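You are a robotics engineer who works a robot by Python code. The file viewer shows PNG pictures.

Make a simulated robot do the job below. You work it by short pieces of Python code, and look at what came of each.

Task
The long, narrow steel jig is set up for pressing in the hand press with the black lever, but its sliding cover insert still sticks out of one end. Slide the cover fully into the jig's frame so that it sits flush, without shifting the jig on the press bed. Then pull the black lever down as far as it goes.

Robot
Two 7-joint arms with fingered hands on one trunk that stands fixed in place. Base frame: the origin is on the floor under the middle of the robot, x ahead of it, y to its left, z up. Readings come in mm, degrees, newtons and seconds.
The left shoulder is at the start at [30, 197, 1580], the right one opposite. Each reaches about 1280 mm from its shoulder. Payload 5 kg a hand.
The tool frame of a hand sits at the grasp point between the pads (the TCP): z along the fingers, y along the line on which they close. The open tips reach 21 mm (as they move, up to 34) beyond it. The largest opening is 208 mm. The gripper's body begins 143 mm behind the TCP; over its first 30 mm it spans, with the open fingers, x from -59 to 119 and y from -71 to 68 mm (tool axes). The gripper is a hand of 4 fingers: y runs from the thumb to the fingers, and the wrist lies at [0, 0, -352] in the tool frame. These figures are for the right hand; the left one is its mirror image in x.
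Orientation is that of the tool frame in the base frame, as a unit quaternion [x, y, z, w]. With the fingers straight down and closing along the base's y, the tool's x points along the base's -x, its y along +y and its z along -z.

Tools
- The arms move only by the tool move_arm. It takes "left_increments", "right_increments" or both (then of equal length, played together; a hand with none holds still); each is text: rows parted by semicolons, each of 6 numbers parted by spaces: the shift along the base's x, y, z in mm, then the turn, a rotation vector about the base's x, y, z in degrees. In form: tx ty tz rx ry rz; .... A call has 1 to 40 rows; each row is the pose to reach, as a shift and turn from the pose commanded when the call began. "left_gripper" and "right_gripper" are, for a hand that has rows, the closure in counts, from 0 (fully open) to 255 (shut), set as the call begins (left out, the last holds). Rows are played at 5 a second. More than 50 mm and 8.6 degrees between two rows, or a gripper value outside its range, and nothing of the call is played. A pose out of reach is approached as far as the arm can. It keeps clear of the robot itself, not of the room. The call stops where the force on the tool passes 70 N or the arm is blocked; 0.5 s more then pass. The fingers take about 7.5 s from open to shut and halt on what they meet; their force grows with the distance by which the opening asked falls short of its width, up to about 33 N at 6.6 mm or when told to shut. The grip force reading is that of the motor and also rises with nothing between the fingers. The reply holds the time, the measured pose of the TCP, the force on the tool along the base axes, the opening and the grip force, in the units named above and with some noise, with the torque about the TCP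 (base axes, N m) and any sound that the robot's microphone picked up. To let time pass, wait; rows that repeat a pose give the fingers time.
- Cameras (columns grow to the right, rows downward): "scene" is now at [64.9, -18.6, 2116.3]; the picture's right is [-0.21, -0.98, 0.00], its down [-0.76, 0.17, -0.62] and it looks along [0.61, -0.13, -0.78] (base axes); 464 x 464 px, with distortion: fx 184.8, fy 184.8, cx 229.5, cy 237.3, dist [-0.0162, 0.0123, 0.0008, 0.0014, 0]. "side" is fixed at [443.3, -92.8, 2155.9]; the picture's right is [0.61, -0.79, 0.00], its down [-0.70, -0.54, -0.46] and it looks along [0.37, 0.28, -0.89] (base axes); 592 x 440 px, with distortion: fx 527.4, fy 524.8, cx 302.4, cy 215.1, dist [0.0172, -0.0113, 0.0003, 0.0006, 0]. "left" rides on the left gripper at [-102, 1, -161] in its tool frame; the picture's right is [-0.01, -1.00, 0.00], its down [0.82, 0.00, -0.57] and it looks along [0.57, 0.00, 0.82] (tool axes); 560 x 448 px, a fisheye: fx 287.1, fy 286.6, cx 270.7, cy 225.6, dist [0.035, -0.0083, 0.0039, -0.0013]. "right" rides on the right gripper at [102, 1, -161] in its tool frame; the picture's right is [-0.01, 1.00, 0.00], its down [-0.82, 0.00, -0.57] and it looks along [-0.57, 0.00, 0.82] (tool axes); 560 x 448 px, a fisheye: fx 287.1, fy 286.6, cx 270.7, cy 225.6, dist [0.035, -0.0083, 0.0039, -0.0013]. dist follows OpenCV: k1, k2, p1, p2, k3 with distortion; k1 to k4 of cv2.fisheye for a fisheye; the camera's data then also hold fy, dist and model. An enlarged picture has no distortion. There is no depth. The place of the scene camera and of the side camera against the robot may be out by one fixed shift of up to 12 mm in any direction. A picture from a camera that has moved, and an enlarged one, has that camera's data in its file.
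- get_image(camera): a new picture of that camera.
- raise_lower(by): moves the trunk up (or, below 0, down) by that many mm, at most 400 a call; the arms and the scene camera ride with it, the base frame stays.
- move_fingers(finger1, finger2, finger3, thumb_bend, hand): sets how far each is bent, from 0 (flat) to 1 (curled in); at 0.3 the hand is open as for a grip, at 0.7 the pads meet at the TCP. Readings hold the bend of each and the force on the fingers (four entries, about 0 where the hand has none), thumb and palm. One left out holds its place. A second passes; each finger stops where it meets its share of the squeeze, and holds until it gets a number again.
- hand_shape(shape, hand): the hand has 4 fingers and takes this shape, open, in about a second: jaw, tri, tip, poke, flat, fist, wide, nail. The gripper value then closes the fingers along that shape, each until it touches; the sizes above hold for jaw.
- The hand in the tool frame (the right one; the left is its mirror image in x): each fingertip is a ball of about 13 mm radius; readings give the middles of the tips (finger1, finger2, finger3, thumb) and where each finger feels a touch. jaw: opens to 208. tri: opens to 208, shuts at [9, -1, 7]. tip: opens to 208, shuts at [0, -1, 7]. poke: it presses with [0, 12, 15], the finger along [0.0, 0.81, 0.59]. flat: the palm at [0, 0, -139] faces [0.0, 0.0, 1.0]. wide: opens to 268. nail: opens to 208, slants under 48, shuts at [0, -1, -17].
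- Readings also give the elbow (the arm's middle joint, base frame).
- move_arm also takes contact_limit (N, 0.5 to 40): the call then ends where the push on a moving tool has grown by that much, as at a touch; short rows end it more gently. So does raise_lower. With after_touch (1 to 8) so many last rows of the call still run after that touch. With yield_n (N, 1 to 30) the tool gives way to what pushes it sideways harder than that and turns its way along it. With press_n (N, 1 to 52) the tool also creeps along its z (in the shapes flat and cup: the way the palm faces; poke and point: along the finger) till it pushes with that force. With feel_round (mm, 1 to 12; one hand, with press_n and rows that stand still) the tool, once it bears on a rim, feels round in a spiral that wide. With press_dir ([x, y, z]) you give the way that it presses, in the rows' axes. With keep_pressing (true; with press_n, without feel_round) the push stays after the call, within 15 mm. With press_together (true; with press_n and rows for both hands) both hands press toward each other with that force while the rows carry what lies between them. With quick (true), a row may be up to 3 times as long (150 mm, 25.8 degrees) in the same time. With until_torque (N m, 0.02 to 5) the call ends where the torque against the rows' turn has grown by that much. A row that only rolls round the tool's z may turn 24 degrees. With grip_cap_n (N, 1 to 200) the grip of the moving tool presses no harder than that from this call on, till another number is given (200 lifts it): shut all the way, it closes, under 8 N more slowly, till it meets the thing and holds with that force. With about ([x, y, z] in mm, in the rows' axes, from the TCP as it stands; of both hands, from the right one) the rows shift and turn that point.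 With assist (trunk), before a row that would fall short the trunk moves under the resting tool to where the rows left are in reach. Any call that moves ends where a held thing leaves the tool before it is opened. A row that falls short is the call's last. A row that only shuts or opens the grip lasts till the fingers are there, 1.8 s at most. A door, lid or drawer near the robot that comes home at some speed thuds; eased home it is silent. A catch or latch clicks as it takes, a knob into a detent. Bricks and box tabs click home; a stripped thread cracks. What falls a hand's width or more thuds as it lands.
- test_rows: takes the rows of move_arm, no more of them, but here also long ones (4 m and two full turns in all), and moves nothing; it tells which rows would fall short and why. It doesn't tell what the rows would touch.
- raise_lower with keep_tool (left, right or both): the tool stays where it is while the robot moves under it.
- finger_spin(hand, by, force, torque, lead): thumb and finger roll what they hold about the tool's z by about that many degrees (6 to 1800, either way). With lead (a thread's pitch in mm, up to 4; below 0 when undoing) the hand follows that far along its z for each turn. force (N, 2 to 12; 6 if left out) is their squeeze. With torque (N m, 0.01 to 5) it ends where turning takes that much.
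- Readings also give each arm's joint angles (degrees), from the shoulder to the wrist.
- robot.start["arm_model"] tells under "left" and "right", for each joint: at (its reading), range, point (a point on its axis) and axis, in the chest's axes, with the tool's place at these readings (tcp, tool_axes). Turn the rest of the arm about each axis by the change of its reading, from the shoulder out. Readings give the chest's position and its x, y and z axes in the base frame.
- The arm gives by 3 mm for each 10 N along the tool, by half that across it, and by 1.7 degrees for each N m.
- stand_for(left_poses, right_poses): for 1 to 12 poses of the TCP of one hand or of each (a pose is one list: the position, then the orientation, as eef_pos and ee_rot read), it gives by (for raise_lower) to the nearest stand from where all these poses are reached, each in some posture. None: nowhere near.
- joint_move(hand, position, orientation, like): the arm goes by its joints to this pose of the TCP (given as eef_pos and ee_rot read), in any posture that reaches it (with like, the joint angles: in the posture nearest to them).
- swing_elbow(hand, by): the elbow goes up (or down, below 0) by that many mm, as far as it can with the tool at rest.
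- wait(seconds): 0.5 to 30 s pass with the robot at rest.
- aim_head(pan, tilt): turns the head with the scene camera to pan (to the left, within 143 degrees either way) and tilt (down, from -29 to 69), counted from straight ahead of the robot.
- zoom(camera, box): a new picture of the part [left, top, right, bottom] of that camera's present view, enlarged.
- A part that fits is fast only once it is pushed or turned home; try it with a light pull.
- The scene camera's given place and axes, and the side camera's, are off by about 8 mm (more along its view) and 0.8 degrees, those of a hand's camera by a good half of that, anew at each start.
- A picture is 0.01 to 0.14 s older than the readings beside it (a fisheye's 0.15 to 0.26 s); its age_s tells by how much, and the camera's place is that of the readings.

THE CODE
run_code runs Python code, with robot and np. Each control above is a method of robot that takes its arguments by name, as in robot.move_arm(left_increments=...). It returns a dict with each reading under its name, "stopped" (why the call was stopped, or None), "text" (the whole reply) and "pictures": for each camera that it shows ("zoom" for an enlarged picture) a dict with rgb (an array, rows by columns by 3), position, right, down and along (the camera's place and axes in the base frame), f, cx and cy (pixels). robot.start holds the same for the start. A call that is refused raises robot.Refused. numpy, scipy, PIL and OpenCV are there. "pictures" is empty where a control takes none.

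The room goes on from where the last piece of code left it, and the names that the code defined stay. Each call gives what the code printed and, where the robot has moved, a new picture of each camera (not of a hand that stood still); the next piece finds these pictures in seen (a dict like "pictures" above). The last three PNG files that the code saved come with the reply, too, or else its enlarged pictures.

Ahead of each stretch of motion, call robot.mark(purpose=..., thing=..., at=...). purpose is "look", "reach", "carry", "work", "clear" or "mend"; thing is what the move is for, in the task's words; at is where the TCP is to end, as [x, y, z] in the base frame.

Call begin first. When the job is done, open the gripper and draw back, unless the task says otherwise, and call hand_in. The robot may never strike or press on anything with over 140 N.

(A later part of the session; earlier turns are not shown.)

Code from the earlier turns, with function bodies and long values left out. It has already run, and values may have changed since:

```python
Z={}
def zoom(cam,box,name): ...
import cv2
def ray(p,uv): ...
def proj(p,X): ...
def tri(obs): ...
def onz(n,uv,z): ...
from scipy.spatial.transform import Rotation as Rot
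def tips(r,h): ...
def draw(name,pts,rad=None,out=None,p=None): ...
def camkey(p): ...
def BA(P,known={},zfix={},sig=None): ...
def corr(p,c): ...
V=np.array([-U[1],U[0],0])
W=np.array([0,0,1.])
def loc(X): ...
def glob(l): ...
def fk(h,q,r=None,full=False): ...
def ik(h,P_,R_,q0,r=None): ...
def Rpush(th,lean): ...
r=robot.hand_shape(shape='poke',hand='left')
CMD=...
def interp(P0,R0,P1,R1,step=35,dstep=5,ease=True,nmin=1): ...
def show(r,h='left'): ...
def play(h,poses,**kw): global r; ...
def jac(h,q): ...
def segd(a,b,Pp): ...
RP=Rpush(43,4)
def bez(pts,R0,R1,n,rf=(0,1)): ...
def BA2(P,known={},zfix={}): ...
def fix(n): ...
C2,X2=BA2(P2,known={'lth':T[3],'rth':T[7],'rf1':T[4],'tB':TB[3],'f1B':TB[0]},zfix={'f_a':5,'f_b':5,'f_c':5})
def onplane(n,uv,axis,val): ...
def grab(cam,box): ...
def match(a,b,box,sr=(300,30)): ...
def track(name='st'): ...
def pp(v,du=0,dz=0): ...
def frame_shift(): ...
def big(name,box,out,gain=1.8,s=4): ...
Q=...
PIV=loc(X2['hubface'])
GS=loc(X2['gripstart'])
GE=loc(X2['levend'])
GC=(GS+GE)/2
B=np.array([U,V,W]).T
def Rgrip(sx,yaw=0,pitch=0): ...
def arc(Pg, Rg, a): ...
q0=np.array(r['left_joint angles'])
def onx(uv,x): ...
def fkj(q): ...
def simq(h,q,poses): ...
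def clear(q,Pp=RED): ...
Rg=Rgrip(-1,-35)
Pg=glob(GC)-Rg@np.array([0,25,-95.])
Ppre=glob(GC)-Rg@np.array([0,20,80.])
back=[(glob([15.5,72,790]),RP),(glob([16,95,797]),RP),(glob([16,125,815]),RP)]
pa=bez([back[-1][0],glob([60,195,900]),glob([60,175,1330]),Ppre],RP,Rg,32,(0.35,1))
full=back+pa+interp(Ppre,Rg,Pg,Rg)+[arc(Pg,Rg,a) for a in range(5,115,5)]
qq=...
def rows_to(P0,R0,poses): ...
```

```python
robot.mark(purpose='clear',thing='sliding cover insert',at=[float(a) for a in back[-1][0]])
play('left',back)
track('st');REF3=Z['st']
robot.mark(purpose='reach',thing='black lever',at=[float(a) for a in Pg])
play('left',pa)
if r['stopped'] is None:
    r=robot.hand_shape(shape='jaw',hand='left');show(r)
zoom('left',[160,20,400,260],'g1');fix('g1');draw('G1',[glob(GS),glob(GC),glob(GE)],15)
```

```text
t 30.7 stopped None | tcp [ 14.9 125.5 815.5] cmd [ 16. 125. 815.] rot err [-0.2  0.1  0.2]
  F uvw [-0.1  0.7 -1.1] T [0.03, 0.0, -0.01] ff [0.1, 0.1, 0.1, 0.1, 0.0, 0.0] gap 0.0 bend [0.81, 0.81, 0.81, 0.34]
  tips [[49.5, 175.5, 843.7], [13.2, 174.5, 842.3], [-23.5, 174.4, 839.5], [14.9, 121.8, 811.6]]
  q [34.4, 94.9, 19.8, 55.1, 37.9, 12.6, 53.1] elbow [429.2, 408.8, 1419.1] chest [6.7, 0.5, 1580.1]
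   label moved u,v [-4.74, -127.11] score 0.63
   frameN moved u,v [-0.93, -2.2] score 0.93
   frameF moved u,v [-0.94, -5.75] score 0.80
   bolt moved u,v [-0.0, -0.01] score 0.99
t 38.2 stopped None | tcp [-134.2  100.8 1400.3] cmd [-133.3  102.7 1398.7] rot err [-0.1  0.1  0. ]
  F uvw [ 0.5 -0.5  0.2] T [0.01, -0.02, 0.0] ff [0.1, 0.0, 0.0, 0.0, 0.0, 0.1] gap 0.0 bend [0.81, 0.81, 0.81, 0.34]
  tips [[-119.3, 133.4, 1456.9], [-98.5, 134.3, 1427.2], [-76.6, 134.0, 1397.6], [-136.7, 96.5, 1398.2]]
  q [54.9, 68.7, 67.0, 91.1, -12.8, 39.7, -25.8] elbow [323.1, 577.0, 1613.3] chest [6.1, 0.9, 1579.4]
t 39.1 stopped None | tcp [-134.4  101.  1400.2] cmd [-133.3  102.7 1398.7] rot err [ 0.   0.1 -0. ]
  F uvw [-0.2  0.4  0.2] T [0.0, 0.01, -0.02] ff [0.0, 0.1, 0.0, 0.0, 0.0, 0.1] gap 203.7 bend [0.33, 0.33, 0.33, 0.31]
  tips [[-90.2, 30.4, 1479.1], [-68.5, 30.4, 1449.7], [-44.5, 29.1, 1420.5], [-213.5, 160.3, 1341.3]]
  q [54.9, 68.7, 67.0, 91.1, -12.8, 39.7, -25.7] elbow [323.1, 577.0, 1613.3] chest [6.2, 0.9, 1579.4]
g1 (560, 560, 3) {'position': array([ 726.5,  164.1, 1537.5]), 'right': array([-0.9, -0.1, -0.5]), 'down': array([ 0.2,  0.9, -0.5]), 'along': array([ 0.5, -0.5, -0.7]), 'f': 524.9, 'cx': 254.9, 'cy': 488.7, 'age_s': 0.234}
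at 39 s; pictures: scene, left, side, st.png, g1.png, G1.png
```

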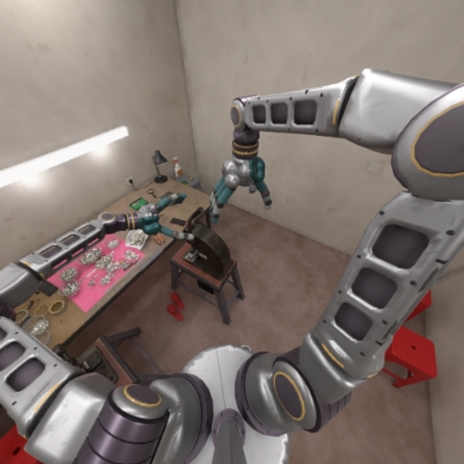

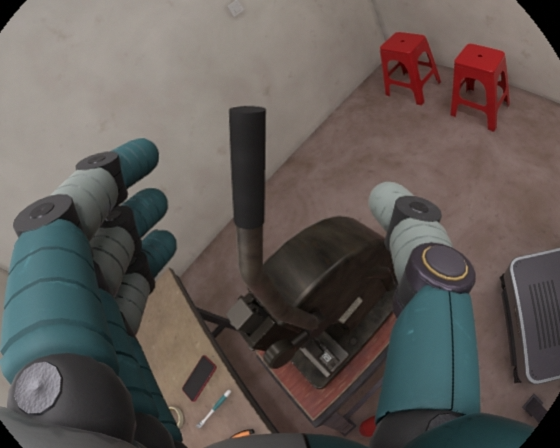

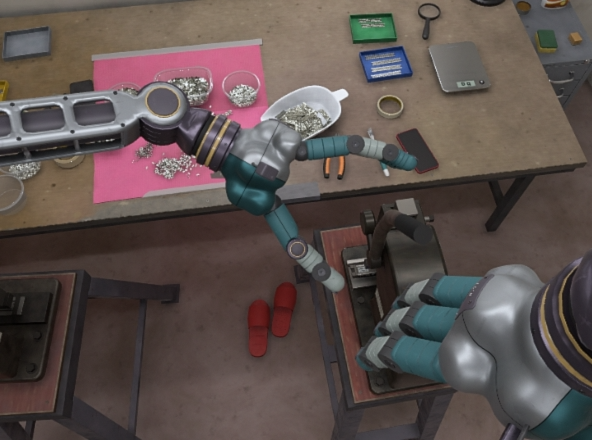

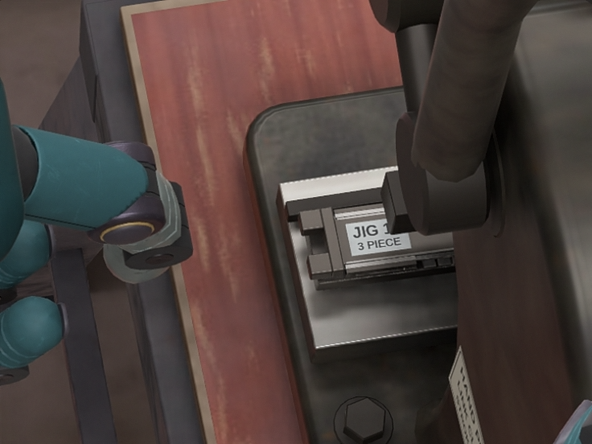

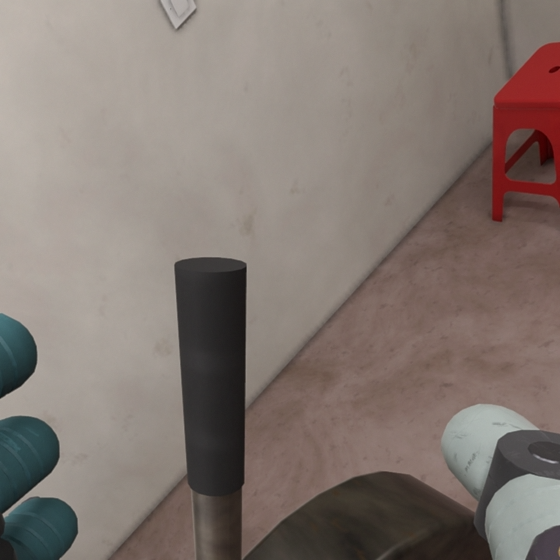

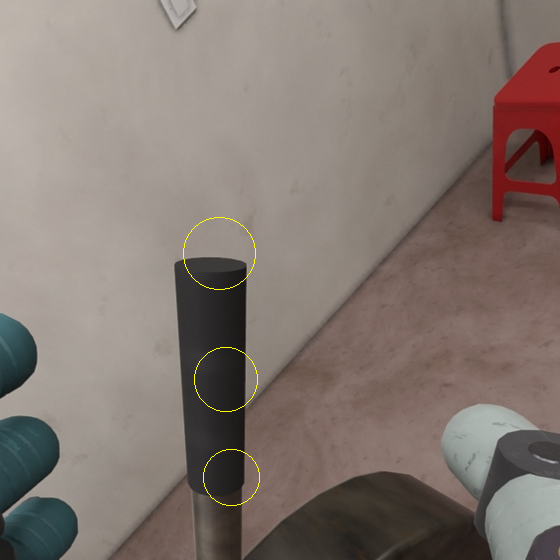

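```python
GE2=loc(tri(Q['levend']+[('G1',(211,265))]*3)[0]);GS2=loc(tri(Q['gripstart']+[('G1',(216,482))]*4)[0]);print(GE2,GS2)
GC=(GE2+GS2)/2
Pg=glob(GC)-Rg@np.array([0,20,-108.])
robot.mark(purpose='reach',thing='black lever',at=[float(a) for a in Pg])
P0=CMD['left'][0]
play('left',[(P0+(Pg-P0)*s,Rg) for s in (0.07,0.2,0.36,0.52,0.67,0.79,0.88,0.94,0.98,1)],left_gripper=150)
print(r['text'][:900])
zoom('side',[330,150,490,290],'s7');zoom('scene',[150,175,230,255],'c14')
```

```text
[-186.2   21.9 1422.4] [-120.5   24.9 1337.4]
t 42.0 stopped None | tcp [-217.7  -53.6 1334.2] cmd [-216.2  -53.6 1333.1] rot err [0.1 0.  0. ]
  F uvw [-0.6  0.7  0.2] T [-0.01, -0.04, 0.02] ff [0.0, 0.0, 0.0, 0.1, 0.0, 0.0] gap 85.1 bend [0.54, 0.54, 0.54, 0.53]
  tips [[-207.1, -92.5, 1387.9], [-184.5, -93.0, 1358.2], [-162.8, -91.3, 1329.3], [-258.9, -24.9, 1302.6]]
  q [38.7, 78.0, 60.7, 83.3, -15.6, 29.3, -24.0] elbow [420.8, 472.5, 1560.4] chest [6.9, -0.5, 1580.1]
time_s: 42.0
left_eef_pos: [866.6, -102.9, 1334.2]
left_ee_rot: [0.648, 0.502, -0.204, 0.535]
left_contact_force: [-0.9, 0.1, 0.2]
left_wrist_torque: [-0.01, -0.04, 0.02]
left_finger_gap: 85.1
left_grip_force: 0.0
left_shape: jaw
left_bend: [0.54, 0.54, 0.54, 0.53]
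left_finger forces: [0.0, 0.0, 0.0, 0.1, 0.0, 0.0]
left_fingertips: [[-36.8, 55.6, 8.5], [0.5, 56.2, 8.8], [36.7, 55.3, 7.4], [0.7, -59.0, 6.3]]
left_joint angles: [38.7, 78.0, 60.7, 83.3, -15.6, 29.3, -24.0]
left_elbow: [420.8, 472.5, 1560.4]
right_eef_pos: [625.0, -190.5, 1577.6]
right_ee_rot: [0.0, 1.0, -0.001, -0.001]
right_contact_force: [-1.0, 0.3, 0.7]
right_wrist_torque: [0.0, 0.0, 0.0]
right_finger_gap: 207.9
right_grip_force: 0.0
right_shape: jaw
right_bend: [0.3, 0.3, 0.3, 0.3]
right_finger forces: [0.0, 0.1, 0.1, 0.1, 0.0, 0.0]
right_fingertips: [[37.7, 116.0, 9.2], [-0.1, 116.1, 9.4], [-37.1, 115.9, 9.3], [0.3, -1
s7 (444, 592, 3) {'position': array([ 443.3,  -92.8, 2155.9]), 'right': array([ 0.6, -0.8,  0. ]), 'down': array([-0.7, -0.5, -0.5]), 'along': array([ 0.4,  0.3, -0.9]), 'f': 1665.4, 'cx': -43.1, 'cy': 206.5, 'age_s': 0.028}
c14 (464, 464, 3) {'position': array([  67. ,  -18.9, 2117.5]), 'right': array([-0.2, -1. ,  0. ]), 'down': array([-0.8,  0.2, -0.6]), 'along': array([ 0.6, -0.1, -0.8]), 'f': 1065.3, 'cx': 461.1, 'cy': 361.7, 'age_s': 0.033}
at 42 s; pictures: scene, left, side, s7.png, c14.png
```

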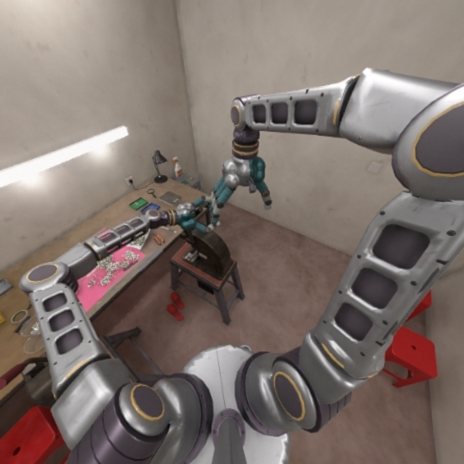

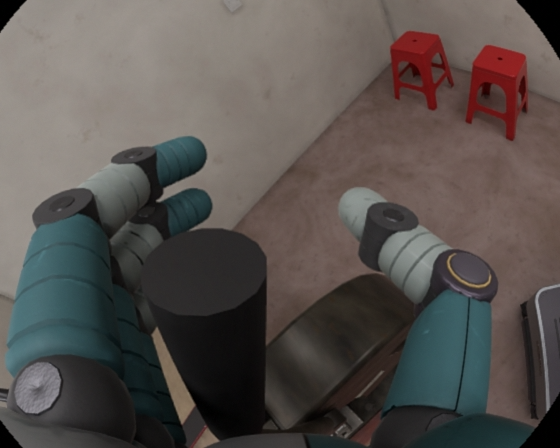

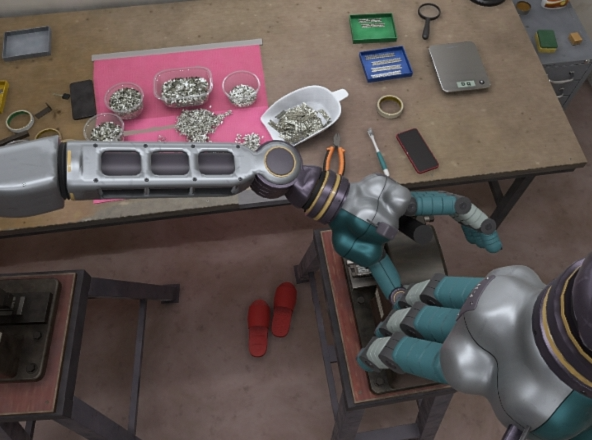

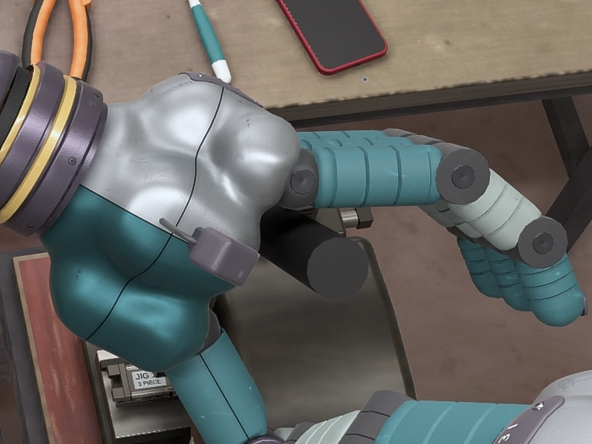

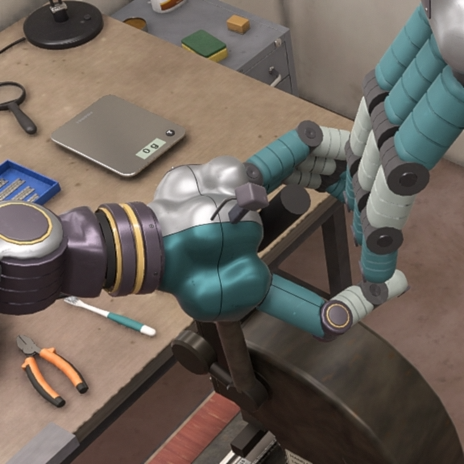

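```python
r=robot.move_fingers(finger1=1.0,finger2=1.0,finger3=1.0,thumb_bend=0.72,hand='left');show(r)
print([l for l in r['text'].split('\n') if 'touch' in l or 'sound' in l])
zoom('side',[330,150,490,290],'s7');zoom('scene',[150,175,230,255],'c14')
```

```text
t 43.3 stopped None | tcp [-217.8  -53.5 1334.3] cmd [-216.2  -53.6 1333.1] rot err [0.1 0.  0. ]
  F uvw [-0.1  0.2  0.8] T [0.0, 0.01, -0.02] ff [0.0, 0.0, 0.1, 0.0, 0.0, 0.0] gap 27.2 bend [0.74, 0.73, 0.74, 0.7]
  tips [[-233.8, -51.6, 1369.0], [-208.7, -55.3, 1340.5], [-189.4, -51.6, 1308.9], [-228.1, -49.1, 1326.8]]
  q [38.7, 78.0, 60.7, 83.3, -15.6, 29.3, -24.0] elbow [420.8, 472.5, 1560.4] chest [6.9, -0.4, 1580.1]
[]
s7 (444, 592, 3) {'position': array([ 443.3,  -92.8, 2155.9]), 'right': array([ 0.6, -0.8,  0. ]), 'down': array([-0.7, -0.5, -0.5]), 'along': array([ 0.4,  0.3, -0.9]), 'f': 1665.4, 'cx': -43.1, 'cy': 206.5, 'age_s': 0.043}
c14 (464, 464, 3) {'position': array([  67. ,  -18.9, 2117.5]), 'right': array([-0.2, -1. ,  0. ]), 'down': array([-0.8,  0.2, -0.6]), 'along': array([ 0.6, -0.1, -0.8]), 'f': 1065.3, 'cx': 461.1, 'cy': 361.7, 'age_s': 0.014}
at 43 s; pictures: scene, left, side, s7.png, c14.png
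```

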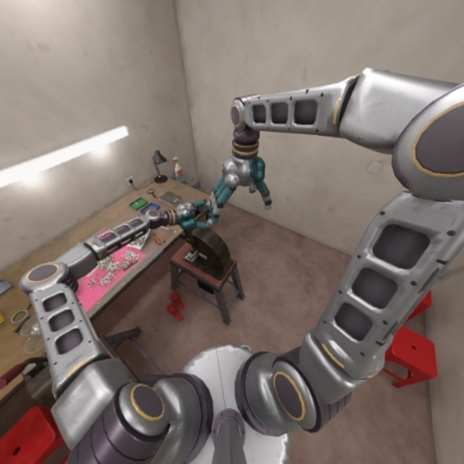

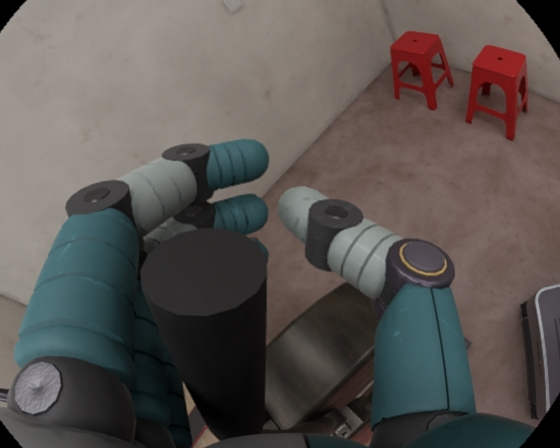

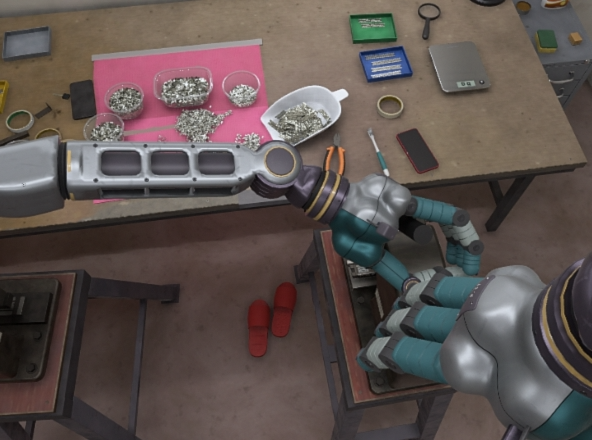

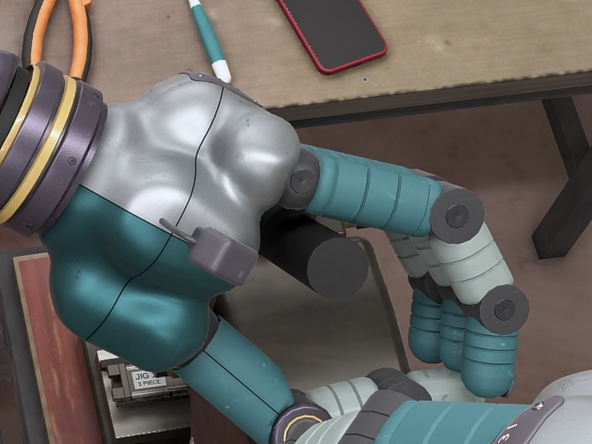

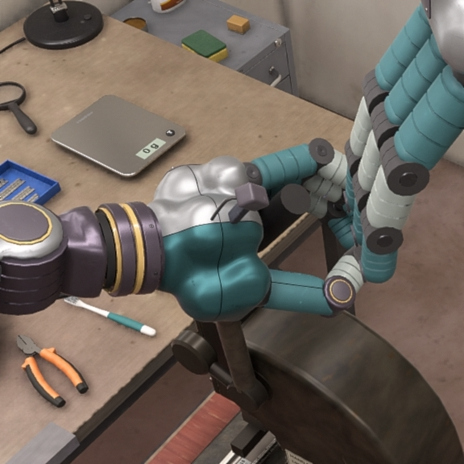

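```python
r=robot.wait(seconds=1.5);show(r)
print([l for l in r['text'].split('\n') if 'touch' in l or 'sound' in l])
zoom('side',[330,150,490,290],'s7')
```

```text
t 44.8 stopped None | tcp [-217.2  -55.9 1334.8] cmd [-216.2  -53.6 1333.1] rot err [ 0.4  0.4 -0.9]
  F uvw [ 3.1 -5.4  4. ] T [0.44, 0.28, -0.67] ff [2.8, 0.0, 4.3, 0.0, 0.0, 0.0] gap 58.3 bend [0.95, 0.75, 0.95, 0.36]
  tips [[-240.1, 11.4, 1363.3], [-212.0, -50.1, 1339.4], [-195.8, 10.9, 1304.8], [-231.0, -50.2, 1323.2]]
  q [38.0, 77.8, 60.6, 82.0, -15.6, 31.0, -23.9] elbow [423.0, 469.4, 1570.1] chest [7.2, 0.1, 1580.9]
['left_touch: [[-37.2, 31.1, -107.6], -, [37.0, 32.2, -107.7], -]']
s7 (444, 592, 3) {'position': array([ 443.3,  -92.8, 2155.9]), 'right': array([ 0.6, -0.8,  0. ]), 'down': array([-0.7, -0.5, -0.5]), 'along': array([ 0.4,  0.3, -0.9]), 'f': 1665.4, 'cx': -43.1, 'cy': 206.5, 'age_s': 0.041}
at 45 s; pictures: scene, left, side, s7.png
```

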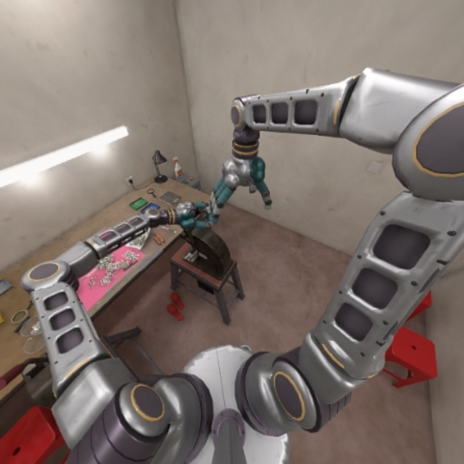

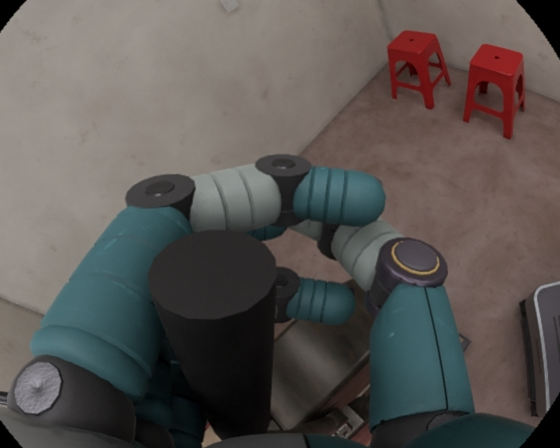

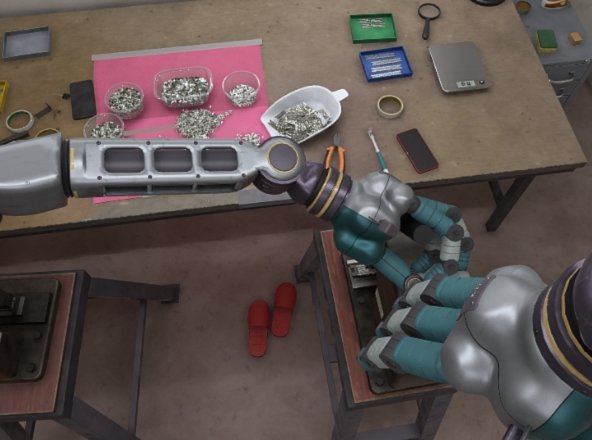

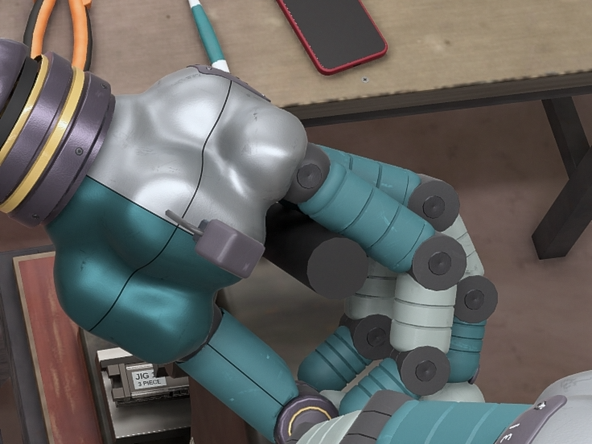

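```python
robot.mark(purpose='work',thing='black lever',at=[float(a) for a in arc(Pg,Rg,80)[0]])
play('left',[arc(Pg,Rg,a) for a in np.arange(0.5,5.1,0.5)],contact_limit=14)
print([l for l in r['text'].split('\n') if 'touch' in l or 'sound' in l])
zoom('side',[330,150,490,290],'s7');zoom('scene',[150,175,230,255],'c14')
```

```text
t 47.2 stopped None | tcp [-243.   -55.2 1320.9] cmd [-241.6  -53.6 1318.4] rot err [ 0.6  0.7 -1.2]
  F uvw [ 4.2 -5.3  2.6] T [0.33, 0.29, -0.67] ff [1.7, 0.0, 4.8, 0.0, 0.0, 0.0] gap 57.5 bend [0.95, 0.76, 0.95, 0.36]
  tips [[-267.1, 11.3, 1348.5], [-237.8, -47.0, 1325.2], [-218.9, 11.6, 1293.1], [-258.5, -46.6, 1307.7]]
  q [37.2, 75.7, 58.1, 87.0, -17.7, 25.2, -24.2] elbow [425.9, 467.5, 1584.8] chest [7.3, 0.0, 1580.8]
['left_touch: [[-37.0, 31.6, -106.4], -, [37.3, 32.1, -106.7], -]']
s7 (444, 592, 3) {'position': array([ 443.3,  -92.8, 2155.9]), 'right': array([ 0.6, -0.8,  0. ]), 'down': array([-0.7, -0.5, -0.5]), 'along': array([ 0.4,  0.3, -0.9]), 'f': 1665.4, 'cx': -43.1, 'cy': 206.5, 'age_s': 0.022}
c14 (464, 464, 3) {'position': array([  68.4,  -19.5, 2117.4]), 'right': array([-0.2, -1. ,  0. ]), 'down': array([-0.8,  0.2, -0.6]), 'along': array([ 0.6, -0.1, -0.8]), 'f': 1065.3, 'cx': 461.1, 'cy': 361.7, 'age_s': 0.027}
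at 47 s; pictures: scene, left, side, s7.png, c14.png
```

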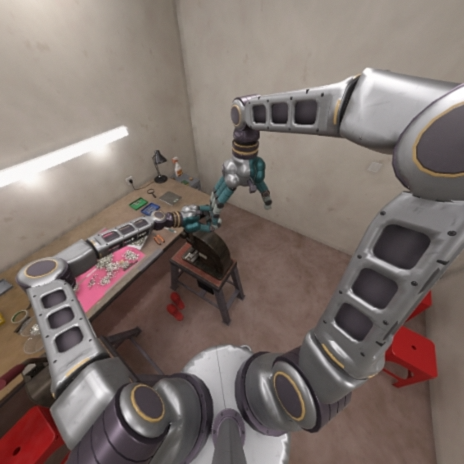

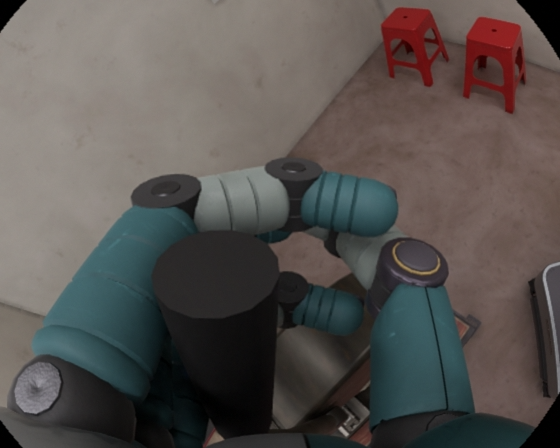

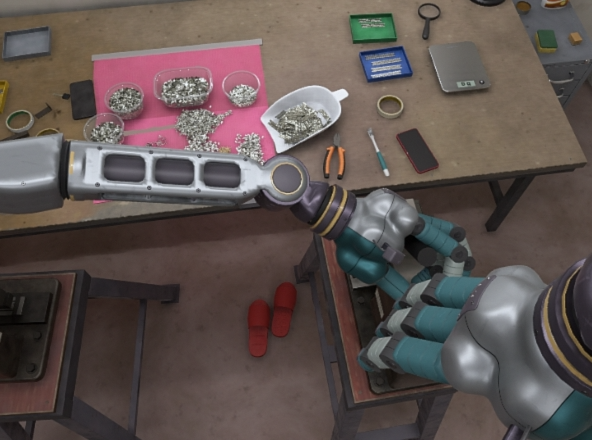

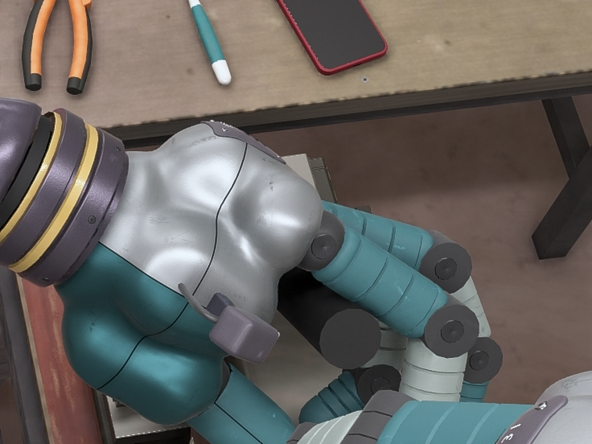

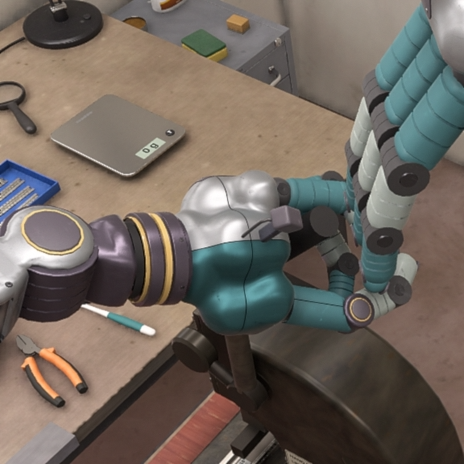

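```python
fix('c13')
def punch(name='c15',ref='c13'):
    zoom('scene',[176,242,206,272],name);fix(name)
    a=Z[ref]['rgb'].astype(np.float32).mean(2);b=Z[name]['rgb'].astype(np.float32).mean(2);out=[]
    for (x0,y0,x1,y1),m in [((204,128,232,156),45),((305,305,360,355),15)]:
        res=cv2.matchTemplate(b[y0-m:y1+m,x0-m:x1+m],a[y0:y1,x0:x1],cv2.TM_CCOEFF_NORMED);j,i=np.unravel_index(res.argmax(),res.shape)
        sp=lambda m_,c,p:(m_-p)/(2*(m_-2*c+p))
        try: out.append(np.array([i+sp(*res[j,i-1:i+2])-m,j+sp(*res[j-1:j+2,i])-m,res.max()]))
        except Exception: out.append(np.array([i-m,j-m,res.max()]))
    per=(proj(Z['C13'],X2['pTF']-W)-proj(Z['C13'],X2['pTF']))[0]
    print(out,'px/mm',per,'punch down mm',((out[0]-out[1])[:2]@per/(per@per)).round(2))
punch()
```

```text
c15 (464, 464, 3) {'position': array([  68.4,  -19.5, 2117.4]), 'right': array([-0.2, -1. ,  0. ]), 'down': array([-0.8,  0.2, -0.6]), 'along': array([ 0.6, -0.1, -0.8]), 'f': 2846.6, 'cx': 826.5, 'cy': -71.7, 'age_s': 0.027}
[array([-0.2,  2.2,  1. ]), array([-0.6,  0.1,  1. ])] px/mm [0.3 1.1] punch down mm 1.99
at 47 s; pictures: c15.png
```

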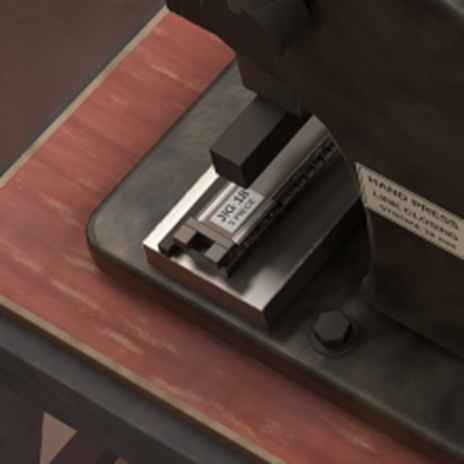

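```python
t=np.arange(1,17)/16;t=0.5*t+0.5*(3*t**2-2*t**3)
def tang(a):
    f=np.array(r['left_contact_force']);g=arc(glob(GC),Rg,a)[0]-glob(PIV);g-=V*(g@V);g/=np.linalg.norm(g)
    print('  a',a,'resist %.1f radial %.1f side %.1f'%(-f@np.cross(-V,g),f@g,f@V),[l for l in r['text'].split('\n') if 'touch' in l or 'sound' in l])
play('left',[arc(Pg,Rg,5+40*a) for a in t]);tang(45)
punch();zoom('scene',[160,200,260,300],'c14')
```

```text
t 50.9 stopped None | tcp [-385.  -57. 1138.] cmd [-382.1  -53.6 1135.4] rot err [ 0.6  0.8 -0.7]
  F uvw [ 2.7 -5.1  3. ] T [0.4, 0.58, -0.26] ff [2.1, 0.1, 4.0, 0.0, 0.0, 0.1] gap 57.4 bend [0.95, 0.76, 0.96, 0.36]
  tips [[-421.4, 9.7, 1142.2], [-383.6, -48.8, 1144.6], [-348.3, 11.9, 1132.6], [-388.3, -48.6, 1117.9]]
  q [5.0, 69.5, 18.7, 107.1, -15.6, -29.0, -33.8] elbow [490.4, 265.7, 1690.6] chest [7.5, -2.4, 1579.7]
  a 45 resist 4.0 radial -0.9 side -5.1 ['left_touch: [[-36.9, 30.8, -104.4], -, [37.6, 30.9, -106.0], -]']
c15 (464, 464, 3) {'position': array([  67.2,  -21.4, 2117.4]), 'right': array([-0.2, -1. , -0. ]), 'down': array([-0.8,  0.2, -0.6]), 'along': array([ 0.6, -0.1, -0.8]), 'f': 2846.6, 'cx': 826.5, 'cy': -71.7, 'age_s': 0.039}
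[array([-15.2,  17.3,   0.8]), array([-13.9,  -3.3,   0.3])] px/mm [0.3 1.1] punch down mm 17.75
c14 (464, 464, 3) {'position': array([  67.2,  -21.4, 2117.4]), 'right': array([-0.2, -1. , -0. ]), 'down': array([-0.8,  0.2, -0.6]), 'along': array([ 0.6, -0.1, -0.8]), 'f': 854.7, 'cx': 322.7, 'cy': 173.1, 'age_s': 0.039}
at 51 s; pictures: scene, left, side, c15.png, c14.png
```

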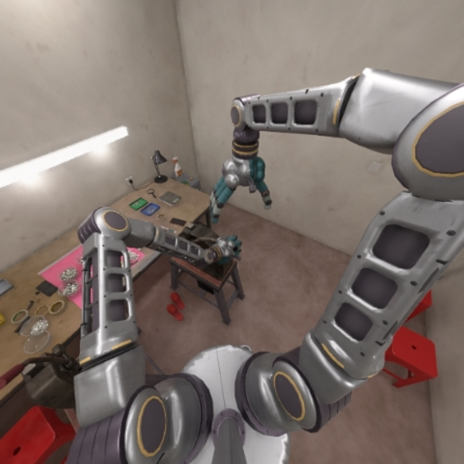

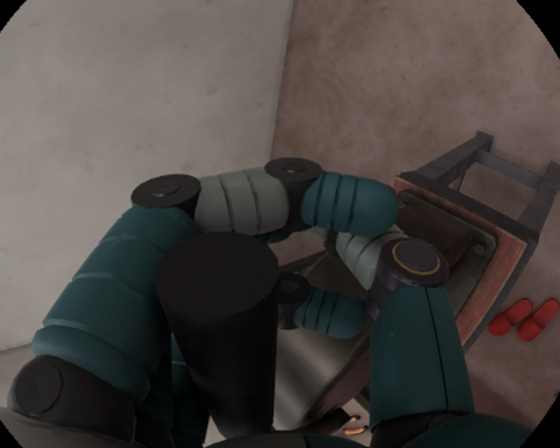

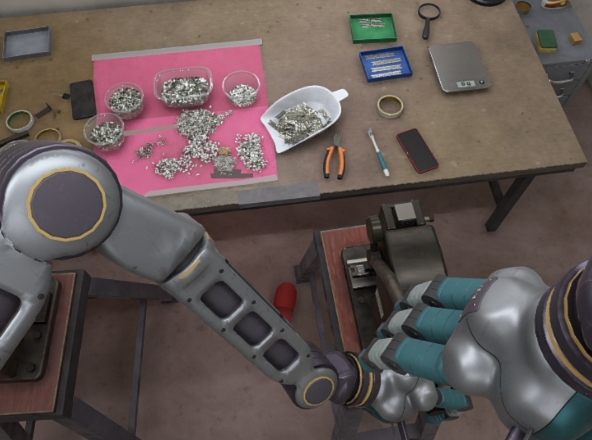

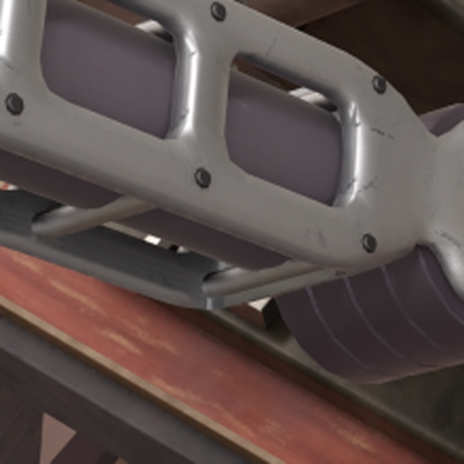

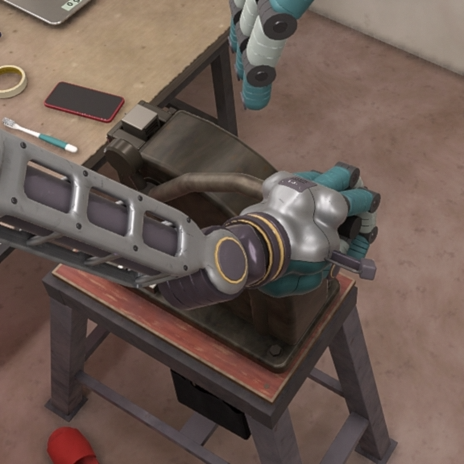

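```python
zoom('side',[335,250,385,288],'s8');fix('s8')
print(proj(Z['S5'],[X2['pBN']-W*d for d in (0,10,20,29)]),proj(Z['S5'],[X2['pTN']-W*d for d in (0,10,20,29)]))
zoom('right',[260,110,430,290],'r6')
```

```text
s8 (444, 592, 3) {'position': array([ 443.3,  -92.8, 2155.9]), 'right': array([ 0.6, -0.8,  0. ]), 'down': array([-0.7, -0.5, -0.5]), 'along': array([ 0.4,  0.3, -0.9]), 'f': 6127.9, 'cx': -372.5, 'cy': -406.9, 'age_s': 0.034}
[[358.4 226.8]
 [354.1 242.8]
 [349.8 258.6]
 [345.9 272.7]] [[377.9 194.8]
 [373.3 211.2]
 [368.9 227.4]
 [364.9 241.9]]
r6 (560, 560, 3) {'position': array([ 523.1, -193.3, 1740.2]), 'right': array([ 0.,  1., -0.]), 'down': array([ 0.8, -0. ,  0.6]), 'along': array([ 0.6, -0. , -0.8]), 'f': 773.3, 'cx': 44.2, 'cy': 364.6, 'age_s': 0.178}
at 51 s; pictures: s8.png, r6.png
```

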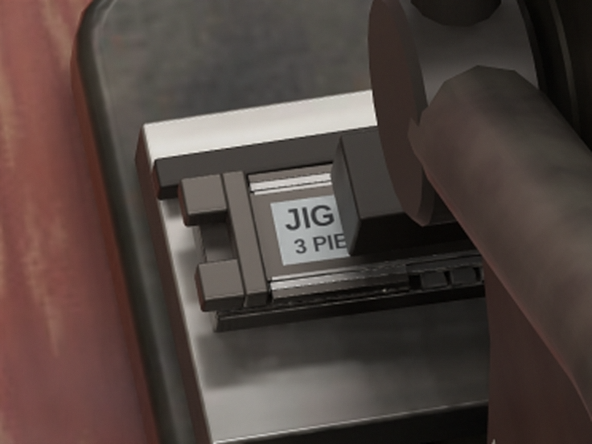

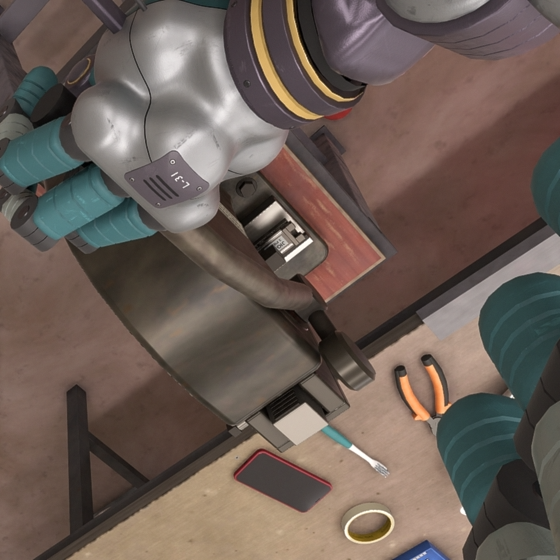

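```python
play('left',[arc(Pg,Rg,a) for a in (46.5,49,51.5,54,56,57)]);tang(57)
def angle_now():
    a=loc(r['left_eef_pos'])-PIV;b=loc(Pg)-PIV
    return np.degrees(np.arctan2(-a[0],a[2])-np.arctan2(-b[0],b[2]))
if r['stopped'] is None:
    play('left',[arc(Pg,Rg,a) for a in np.arange(57.75,76,0.75)],contact_limit=18);an=angle_now();tang(round(an,1))
zoom('side',[335,250,385,288],'s8');zoom('scene',[160,200,260,300],'c14')
```

```text
t 52.5 stopped None | tcp [-397.2  -56.2 1069.6] cmd [-396.1  -53.6 1066.4] rot err [ 0.7  0.7 -0. ]
  F uvw [ 0.6 -5.2  4.2] T [0.44, 0.48, -0.06] ff [2.3, 0.1, 4.1, 0.0, 0.0, 0.0] gap 57.4 bend [0.95, 0.76, 0.97, 0.36]
  tips [[-434.2, 10.3, 1065.9], [-397.4, -48.0, 1076.3], [-360.0, 15.2, 1071.9], [-396.3, -47.8, 1049.2]]
  q [-4.3, 76.5, 10.3, 105.3, -8.3, -42.1, -42.0] elbow [502.0, 179.8, 1663.8] chest [7.2, -2.9, 1579.8]
  a 57 resist 4.2 radial 0.7 side -5.2 ['left_touch: [[-36.9, 31.3, -105.0], -, [37.0, 30.4, -106.5], -]']
t 57.5 stopped stopped in row 23 (left hand): the force on the tool changed by as much as was asked; the commanded pose now lies on the row's line, as far along as the tool got | tcp [-394.8  -61.7  983.3] cmd [-394.8  -61.7  983.3] rot err [0. 0. 0.]
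  F uvw [-1.  -5.9  4.4] T [0.54, 0.83, 0.47] ff [7.7, 0.0, 0.9, 0.1, 0.0, 0.1] gap 56.8 bend [0.95, 0.76, 0.97, 0.36]
  tips [[-430.6, 4.9, 974.4], [-396.7, -53.9, 990.2], [-359.7, 9.0, 999.3], [-389.0, -52.2, 964.3]]
  q [-13.4, 86.6, 3.6, 97.5, 3.2, -49.6, -52.1] elbow [495.5, 85.0, 1606.9] chest [7.5, -2.7, 1578.7]
  a 71.1 resist 4.3 radial 1.3 side -5.9 ['left_touch: [[-37.2, 33.2, -118.9], -, [36.3, 31.6, -117.6], -]']
s8 (444, 592, 3) {'position': array([ 443.3,  -92.8, 2155.9]), 'right': array([ 0.6, -0.8,  0. ]), 'down': array([-0.7, -0.5, -0.5]), 'along': array([ 0.4,  0.3, -0.9]), 'f': 6127.9, 'cx': -372.5, 'cy': -406.9, 'age_s': 0.03}
c14 (464, 464, 3) {'position': array([  67. ,  -23. , 2117.2]), 'right': array([-0.2, -1. , -0. ]), 'down': array([-0.8,  0.2, -0.6]), 'along': array([ 0.6, -0.1, -0.8]), 'f': 854.7, 'cx': 322.7, 'cy': 173.1, 'age_s': 0.035}
at 58 s; pictures: scene, left, side, s8.png, c14.png
```

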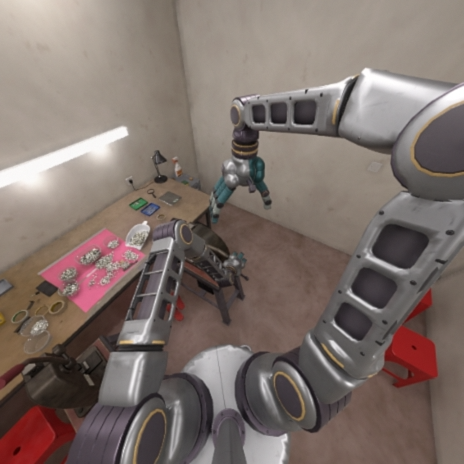

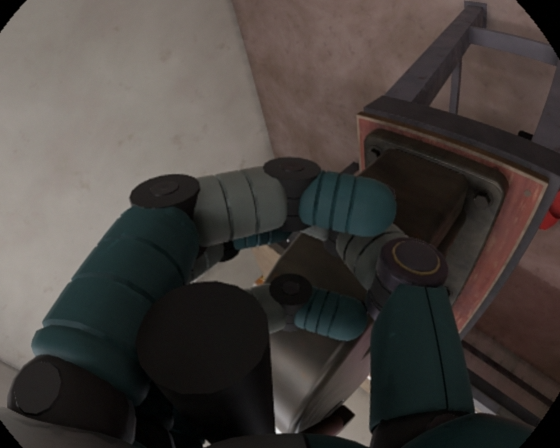

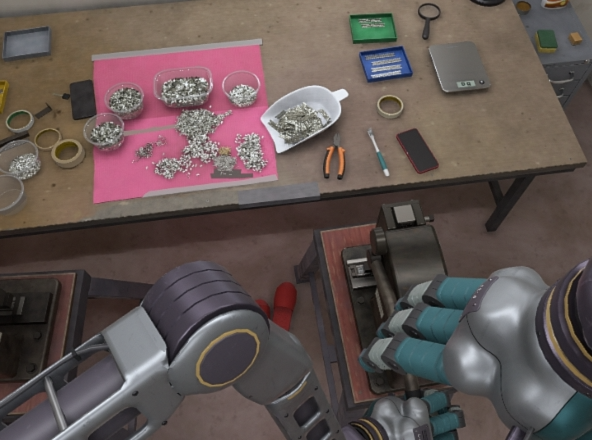

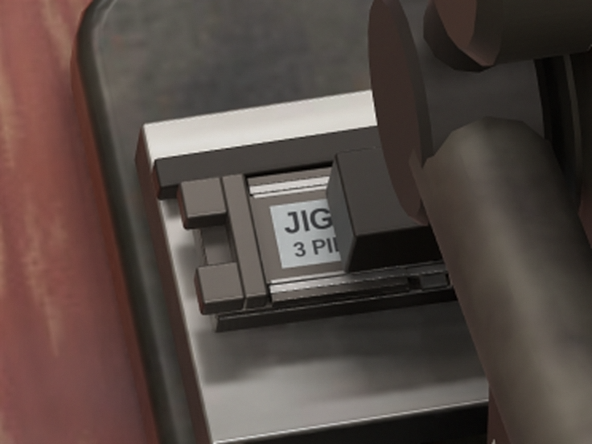

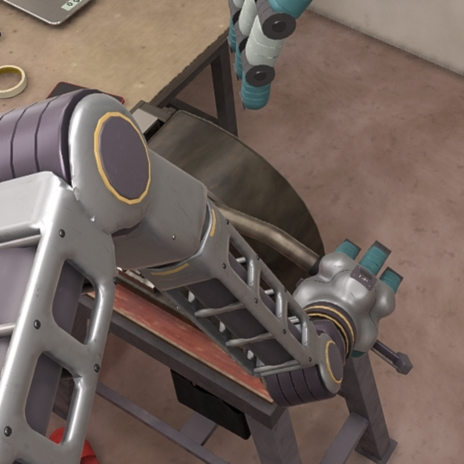

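```python
print(r['text'])
zoom('right',[230,70,420,260],'r7');fix('r7')
def levpts(a): return [arc(glob(p),Rg,a)[0] for p in (loc(X2['bend']),GS,GE,loc(X2['cwface']))]
draw('R7',levpts(70),15)
Rm=Rot.from_quat(r['left_ee_rot']).as_matrix()
g=loc(np.array(r['left_eef_pos'])+Rm@np.array([0,18,-122.]))-PIV;b=GC-PIV
print('lever angle from hand',np.degrees(np.arctan2(-g[0],g[2])-np.arctan2(-b[0],b[2])),g)
print('rot dev',np.degrees(Rot.from_matrix(Rm@arc(Pg,Rg,71.1)[1].T).as_rotvec())@B)
zoom('side',[340,190,450,290],'s9')
```

```text
time_s: 57.5
left_eef_pos: [749.9, -236.4, 983.3]
left_ee_rot: [0.849, 0.286, 0.293, 0.334]
left_contact_force: [3.6, -4.8, 4.4]
left_wrist_torque: [0.54, 0.83, 0.47]
left_finger_gap: 56.8
left_grip_force: 4.6
left_shape: fingers
left_bend: [0.95, 0.76, 0.97, 0.36]
left_finger forces: [7.7, 0.0, 0.9, 0.1, 0.0, 0.1]
left_fingertips: [[-37.3, -40.1, -52.9], [0.3, 0.6, -10.6], [37.7, -41.6, -57.8], [-0.4, -21.4, 5.2]]
left_touch: [[-37.2, 33.2, -118.9], -, [36.3, 31.6, -117.6], -]
left_joint angles: [-13.4, 86.6, 3.6, 97.5, 3.2, -49.6, -52.1]
left_elbow: [495.5, 85.0, 1606.9]
right_eef_pos: [625.5, -193.4, 1576.6]
right_ee_rot: [0.0, 1.0, -0.001, -0.001]
right_contact_force: [0.9, -0.4, 0.9]
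right_wrist_torque: [-0.04, 0.01, 0.0]
right_finger_gap: 207.9
right_grip_force: 0.1
right_shape: jaw
right_bend: [0.3, 0.3, 0.3, 0.3]
right_finger forces: [0.0, 0.0, 0.0, 0.1, 0.1, 0.0]
right_fingertips: [[37.7, 116.0, 9.2], [-0.1, 116.1, 9.4], [-37.1, 115.9, 9.3], [0.3, -118.6, 6.6]]
right_joint angles: [-9.1, 16.1, 3.8, 95.0, -21.5, 74.6, -70.4]
right_elbow: [202.3, -321.4, 2014.2]
left joints allow a turn about the tool's z of: [170.0, -300.0]
trunk travel left (down, up): [-434.0, 56.0]
chest position: [7.5, -2.7, 1578.7]
chest axes: [[1.0, 0.0001, -0.0043], [-0.0001, 1.0, 0.0018], [0.0043, -0.0018, 1.0]]
head pan, tilt: [-12.4, 51.2]
heard: thud
stopped in row 23 (left hand): the force on the tool changed by as much as was asked; the commanded pose now lies on the row's line, as far along as the tool got
r7 (560, 560, 3) {'position': array([ 523.6, -193.7, 1739.9]), 'right': array([ 0.,  1., -0.]), 'down': array([ 0.8, -0. ,  0.6]), 'along': array([ 0.6, -0. , -0.8]), 'f': 709.3, 'cx': 111.9, 'cy': 466.6, 'age_s': 0.173}
lever angle from hand 69.23905810459298 [-361.6   -4.5   36.3]
rot dev [ 4.3 -0.1  0.9]
s9 (444, 592, 3) {'position': array([ 443.3,  -92.8, 2155.9]), 'right': array([ 0.6, -0.8,  0. ]), 'down': array([-0.7, -0.5, -0.5]), 'along': array([ 0.4,  0.3, -0.9]), 'f': 2331.8, 'cx': -112.9, 'cy': 111.5, 'age_s': 0.03}
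at 58 s; pictures: r7.png, R7.png, s9.png
```

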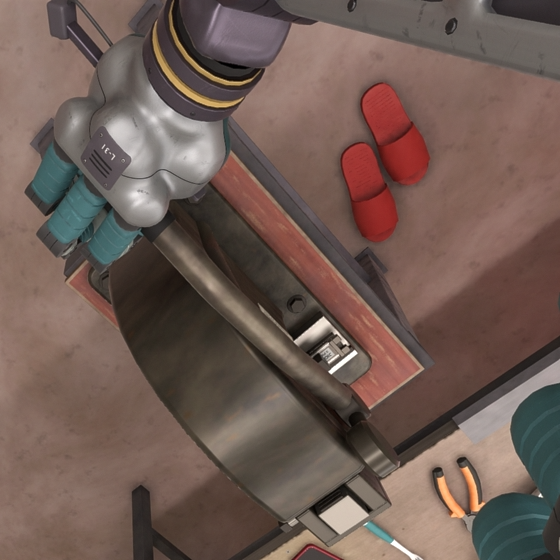

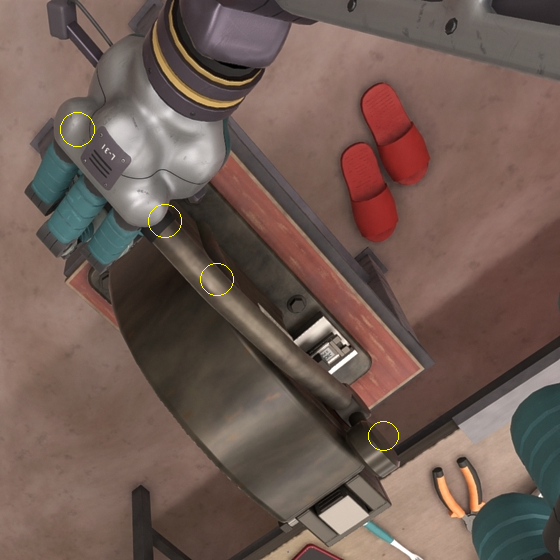

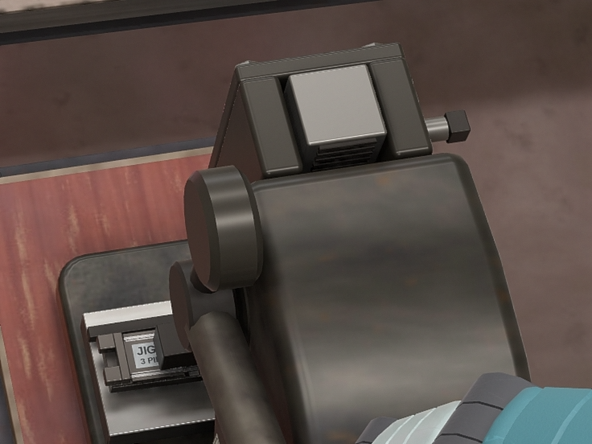

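```python
REF9=Z['s9']
def cw(name='s10'):
    zoom('side',[340,190,450,290],name)
    per=(proj(Z['S4'],levpts(70)[3])-proj(Z['S4'],levpts(69)[3]))[0]
    d,s=match(REF9['rgb'],Z[name]['rgb'],(178,160,240,215),(14,40));d2,s2=match(REF9['rgb'],Z[name]['rgb'],(295,115,392,150),(14,40))
    print('  lever change deg',(d@per/(per@per)).round(2),'%.2f'%s,'ram px',d2,'%.2f'%s2)
P1,R1=CMD['left'];P1=P1.copy();R1=R1.copy()
play('left',[arc(P1,R1,a) for a in (0.25,0.5,0.75,1.0,1.25,1.5)],contact_limit=25);tang(69)
print([l for l in r['text'].split('\n') if 'heard' in l])
cw();zoom('side',[335,250,385,288],'s8')
```

```text
t 59.2 stopped None | tcp [-396.3  -60.8  977.1] cmd [-393.4  -61.7  974.6] rot err [-0.3  0.8  0.1]
  F uvw [ 0.7 -5.9 11.1] T [0.57, 1.33, 0.22] ff [7.9, 0.1, 4.2, 0.0, 0.1, 0.0] gap 56.7 bend [0.95, 0.76, 1.0, 0.36]
  tips [[-432.1, 5.8, 968.2], [-398.2, -53.0, 984.1], [-363.3, 19.0, 997.3], [-390.3, -51.1, 958.3]]
  q [-13.9, 87.3, 3.3, 96.8, 4.1, -49.6, -52.7] elbow [492.2, 79.3, 1603.3] chest [5.9, -2.4, 1579.1]
  a 69 resist 11.1 radial 0.5 side -5.9 ['left_touch: [[-37.8, 33.4, -120.0], -, [36.3, 31.1, -117.9], -]']
[]
s10 (444, 592, 3) {'position': array([ 443.3,  -92.8, 2155.9]), 'right': array([ 0.6, -0.8,  0. ]), 'down': array([-0.7, -0.5, -0.5]), 'along': array([ 0.4,  0.3, -0.9]), 'f': 2331.8, 'cx': -112.9, 'cy': 111.5, 'age_s': 0.028}
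  lever change deg 0.78 0.98 ram px [-0.   0.3] 0.99
s8 (444, 592, 3) {'position': array([ 443.3,  -92.8, 2155.9]), 'right': array([ 0.6, -0.8,  0. ]), 'down': array([-0.7, -0.5, -0.5]), 'along': array([ 0.4,  0.3, -0.9]), 'f': 6127.9, 'cx': -372.5, 'cy': -406.9, 'age_s': 0.028}
at 59 s; pictures: scene, left, side, s10.png, s8.png
```

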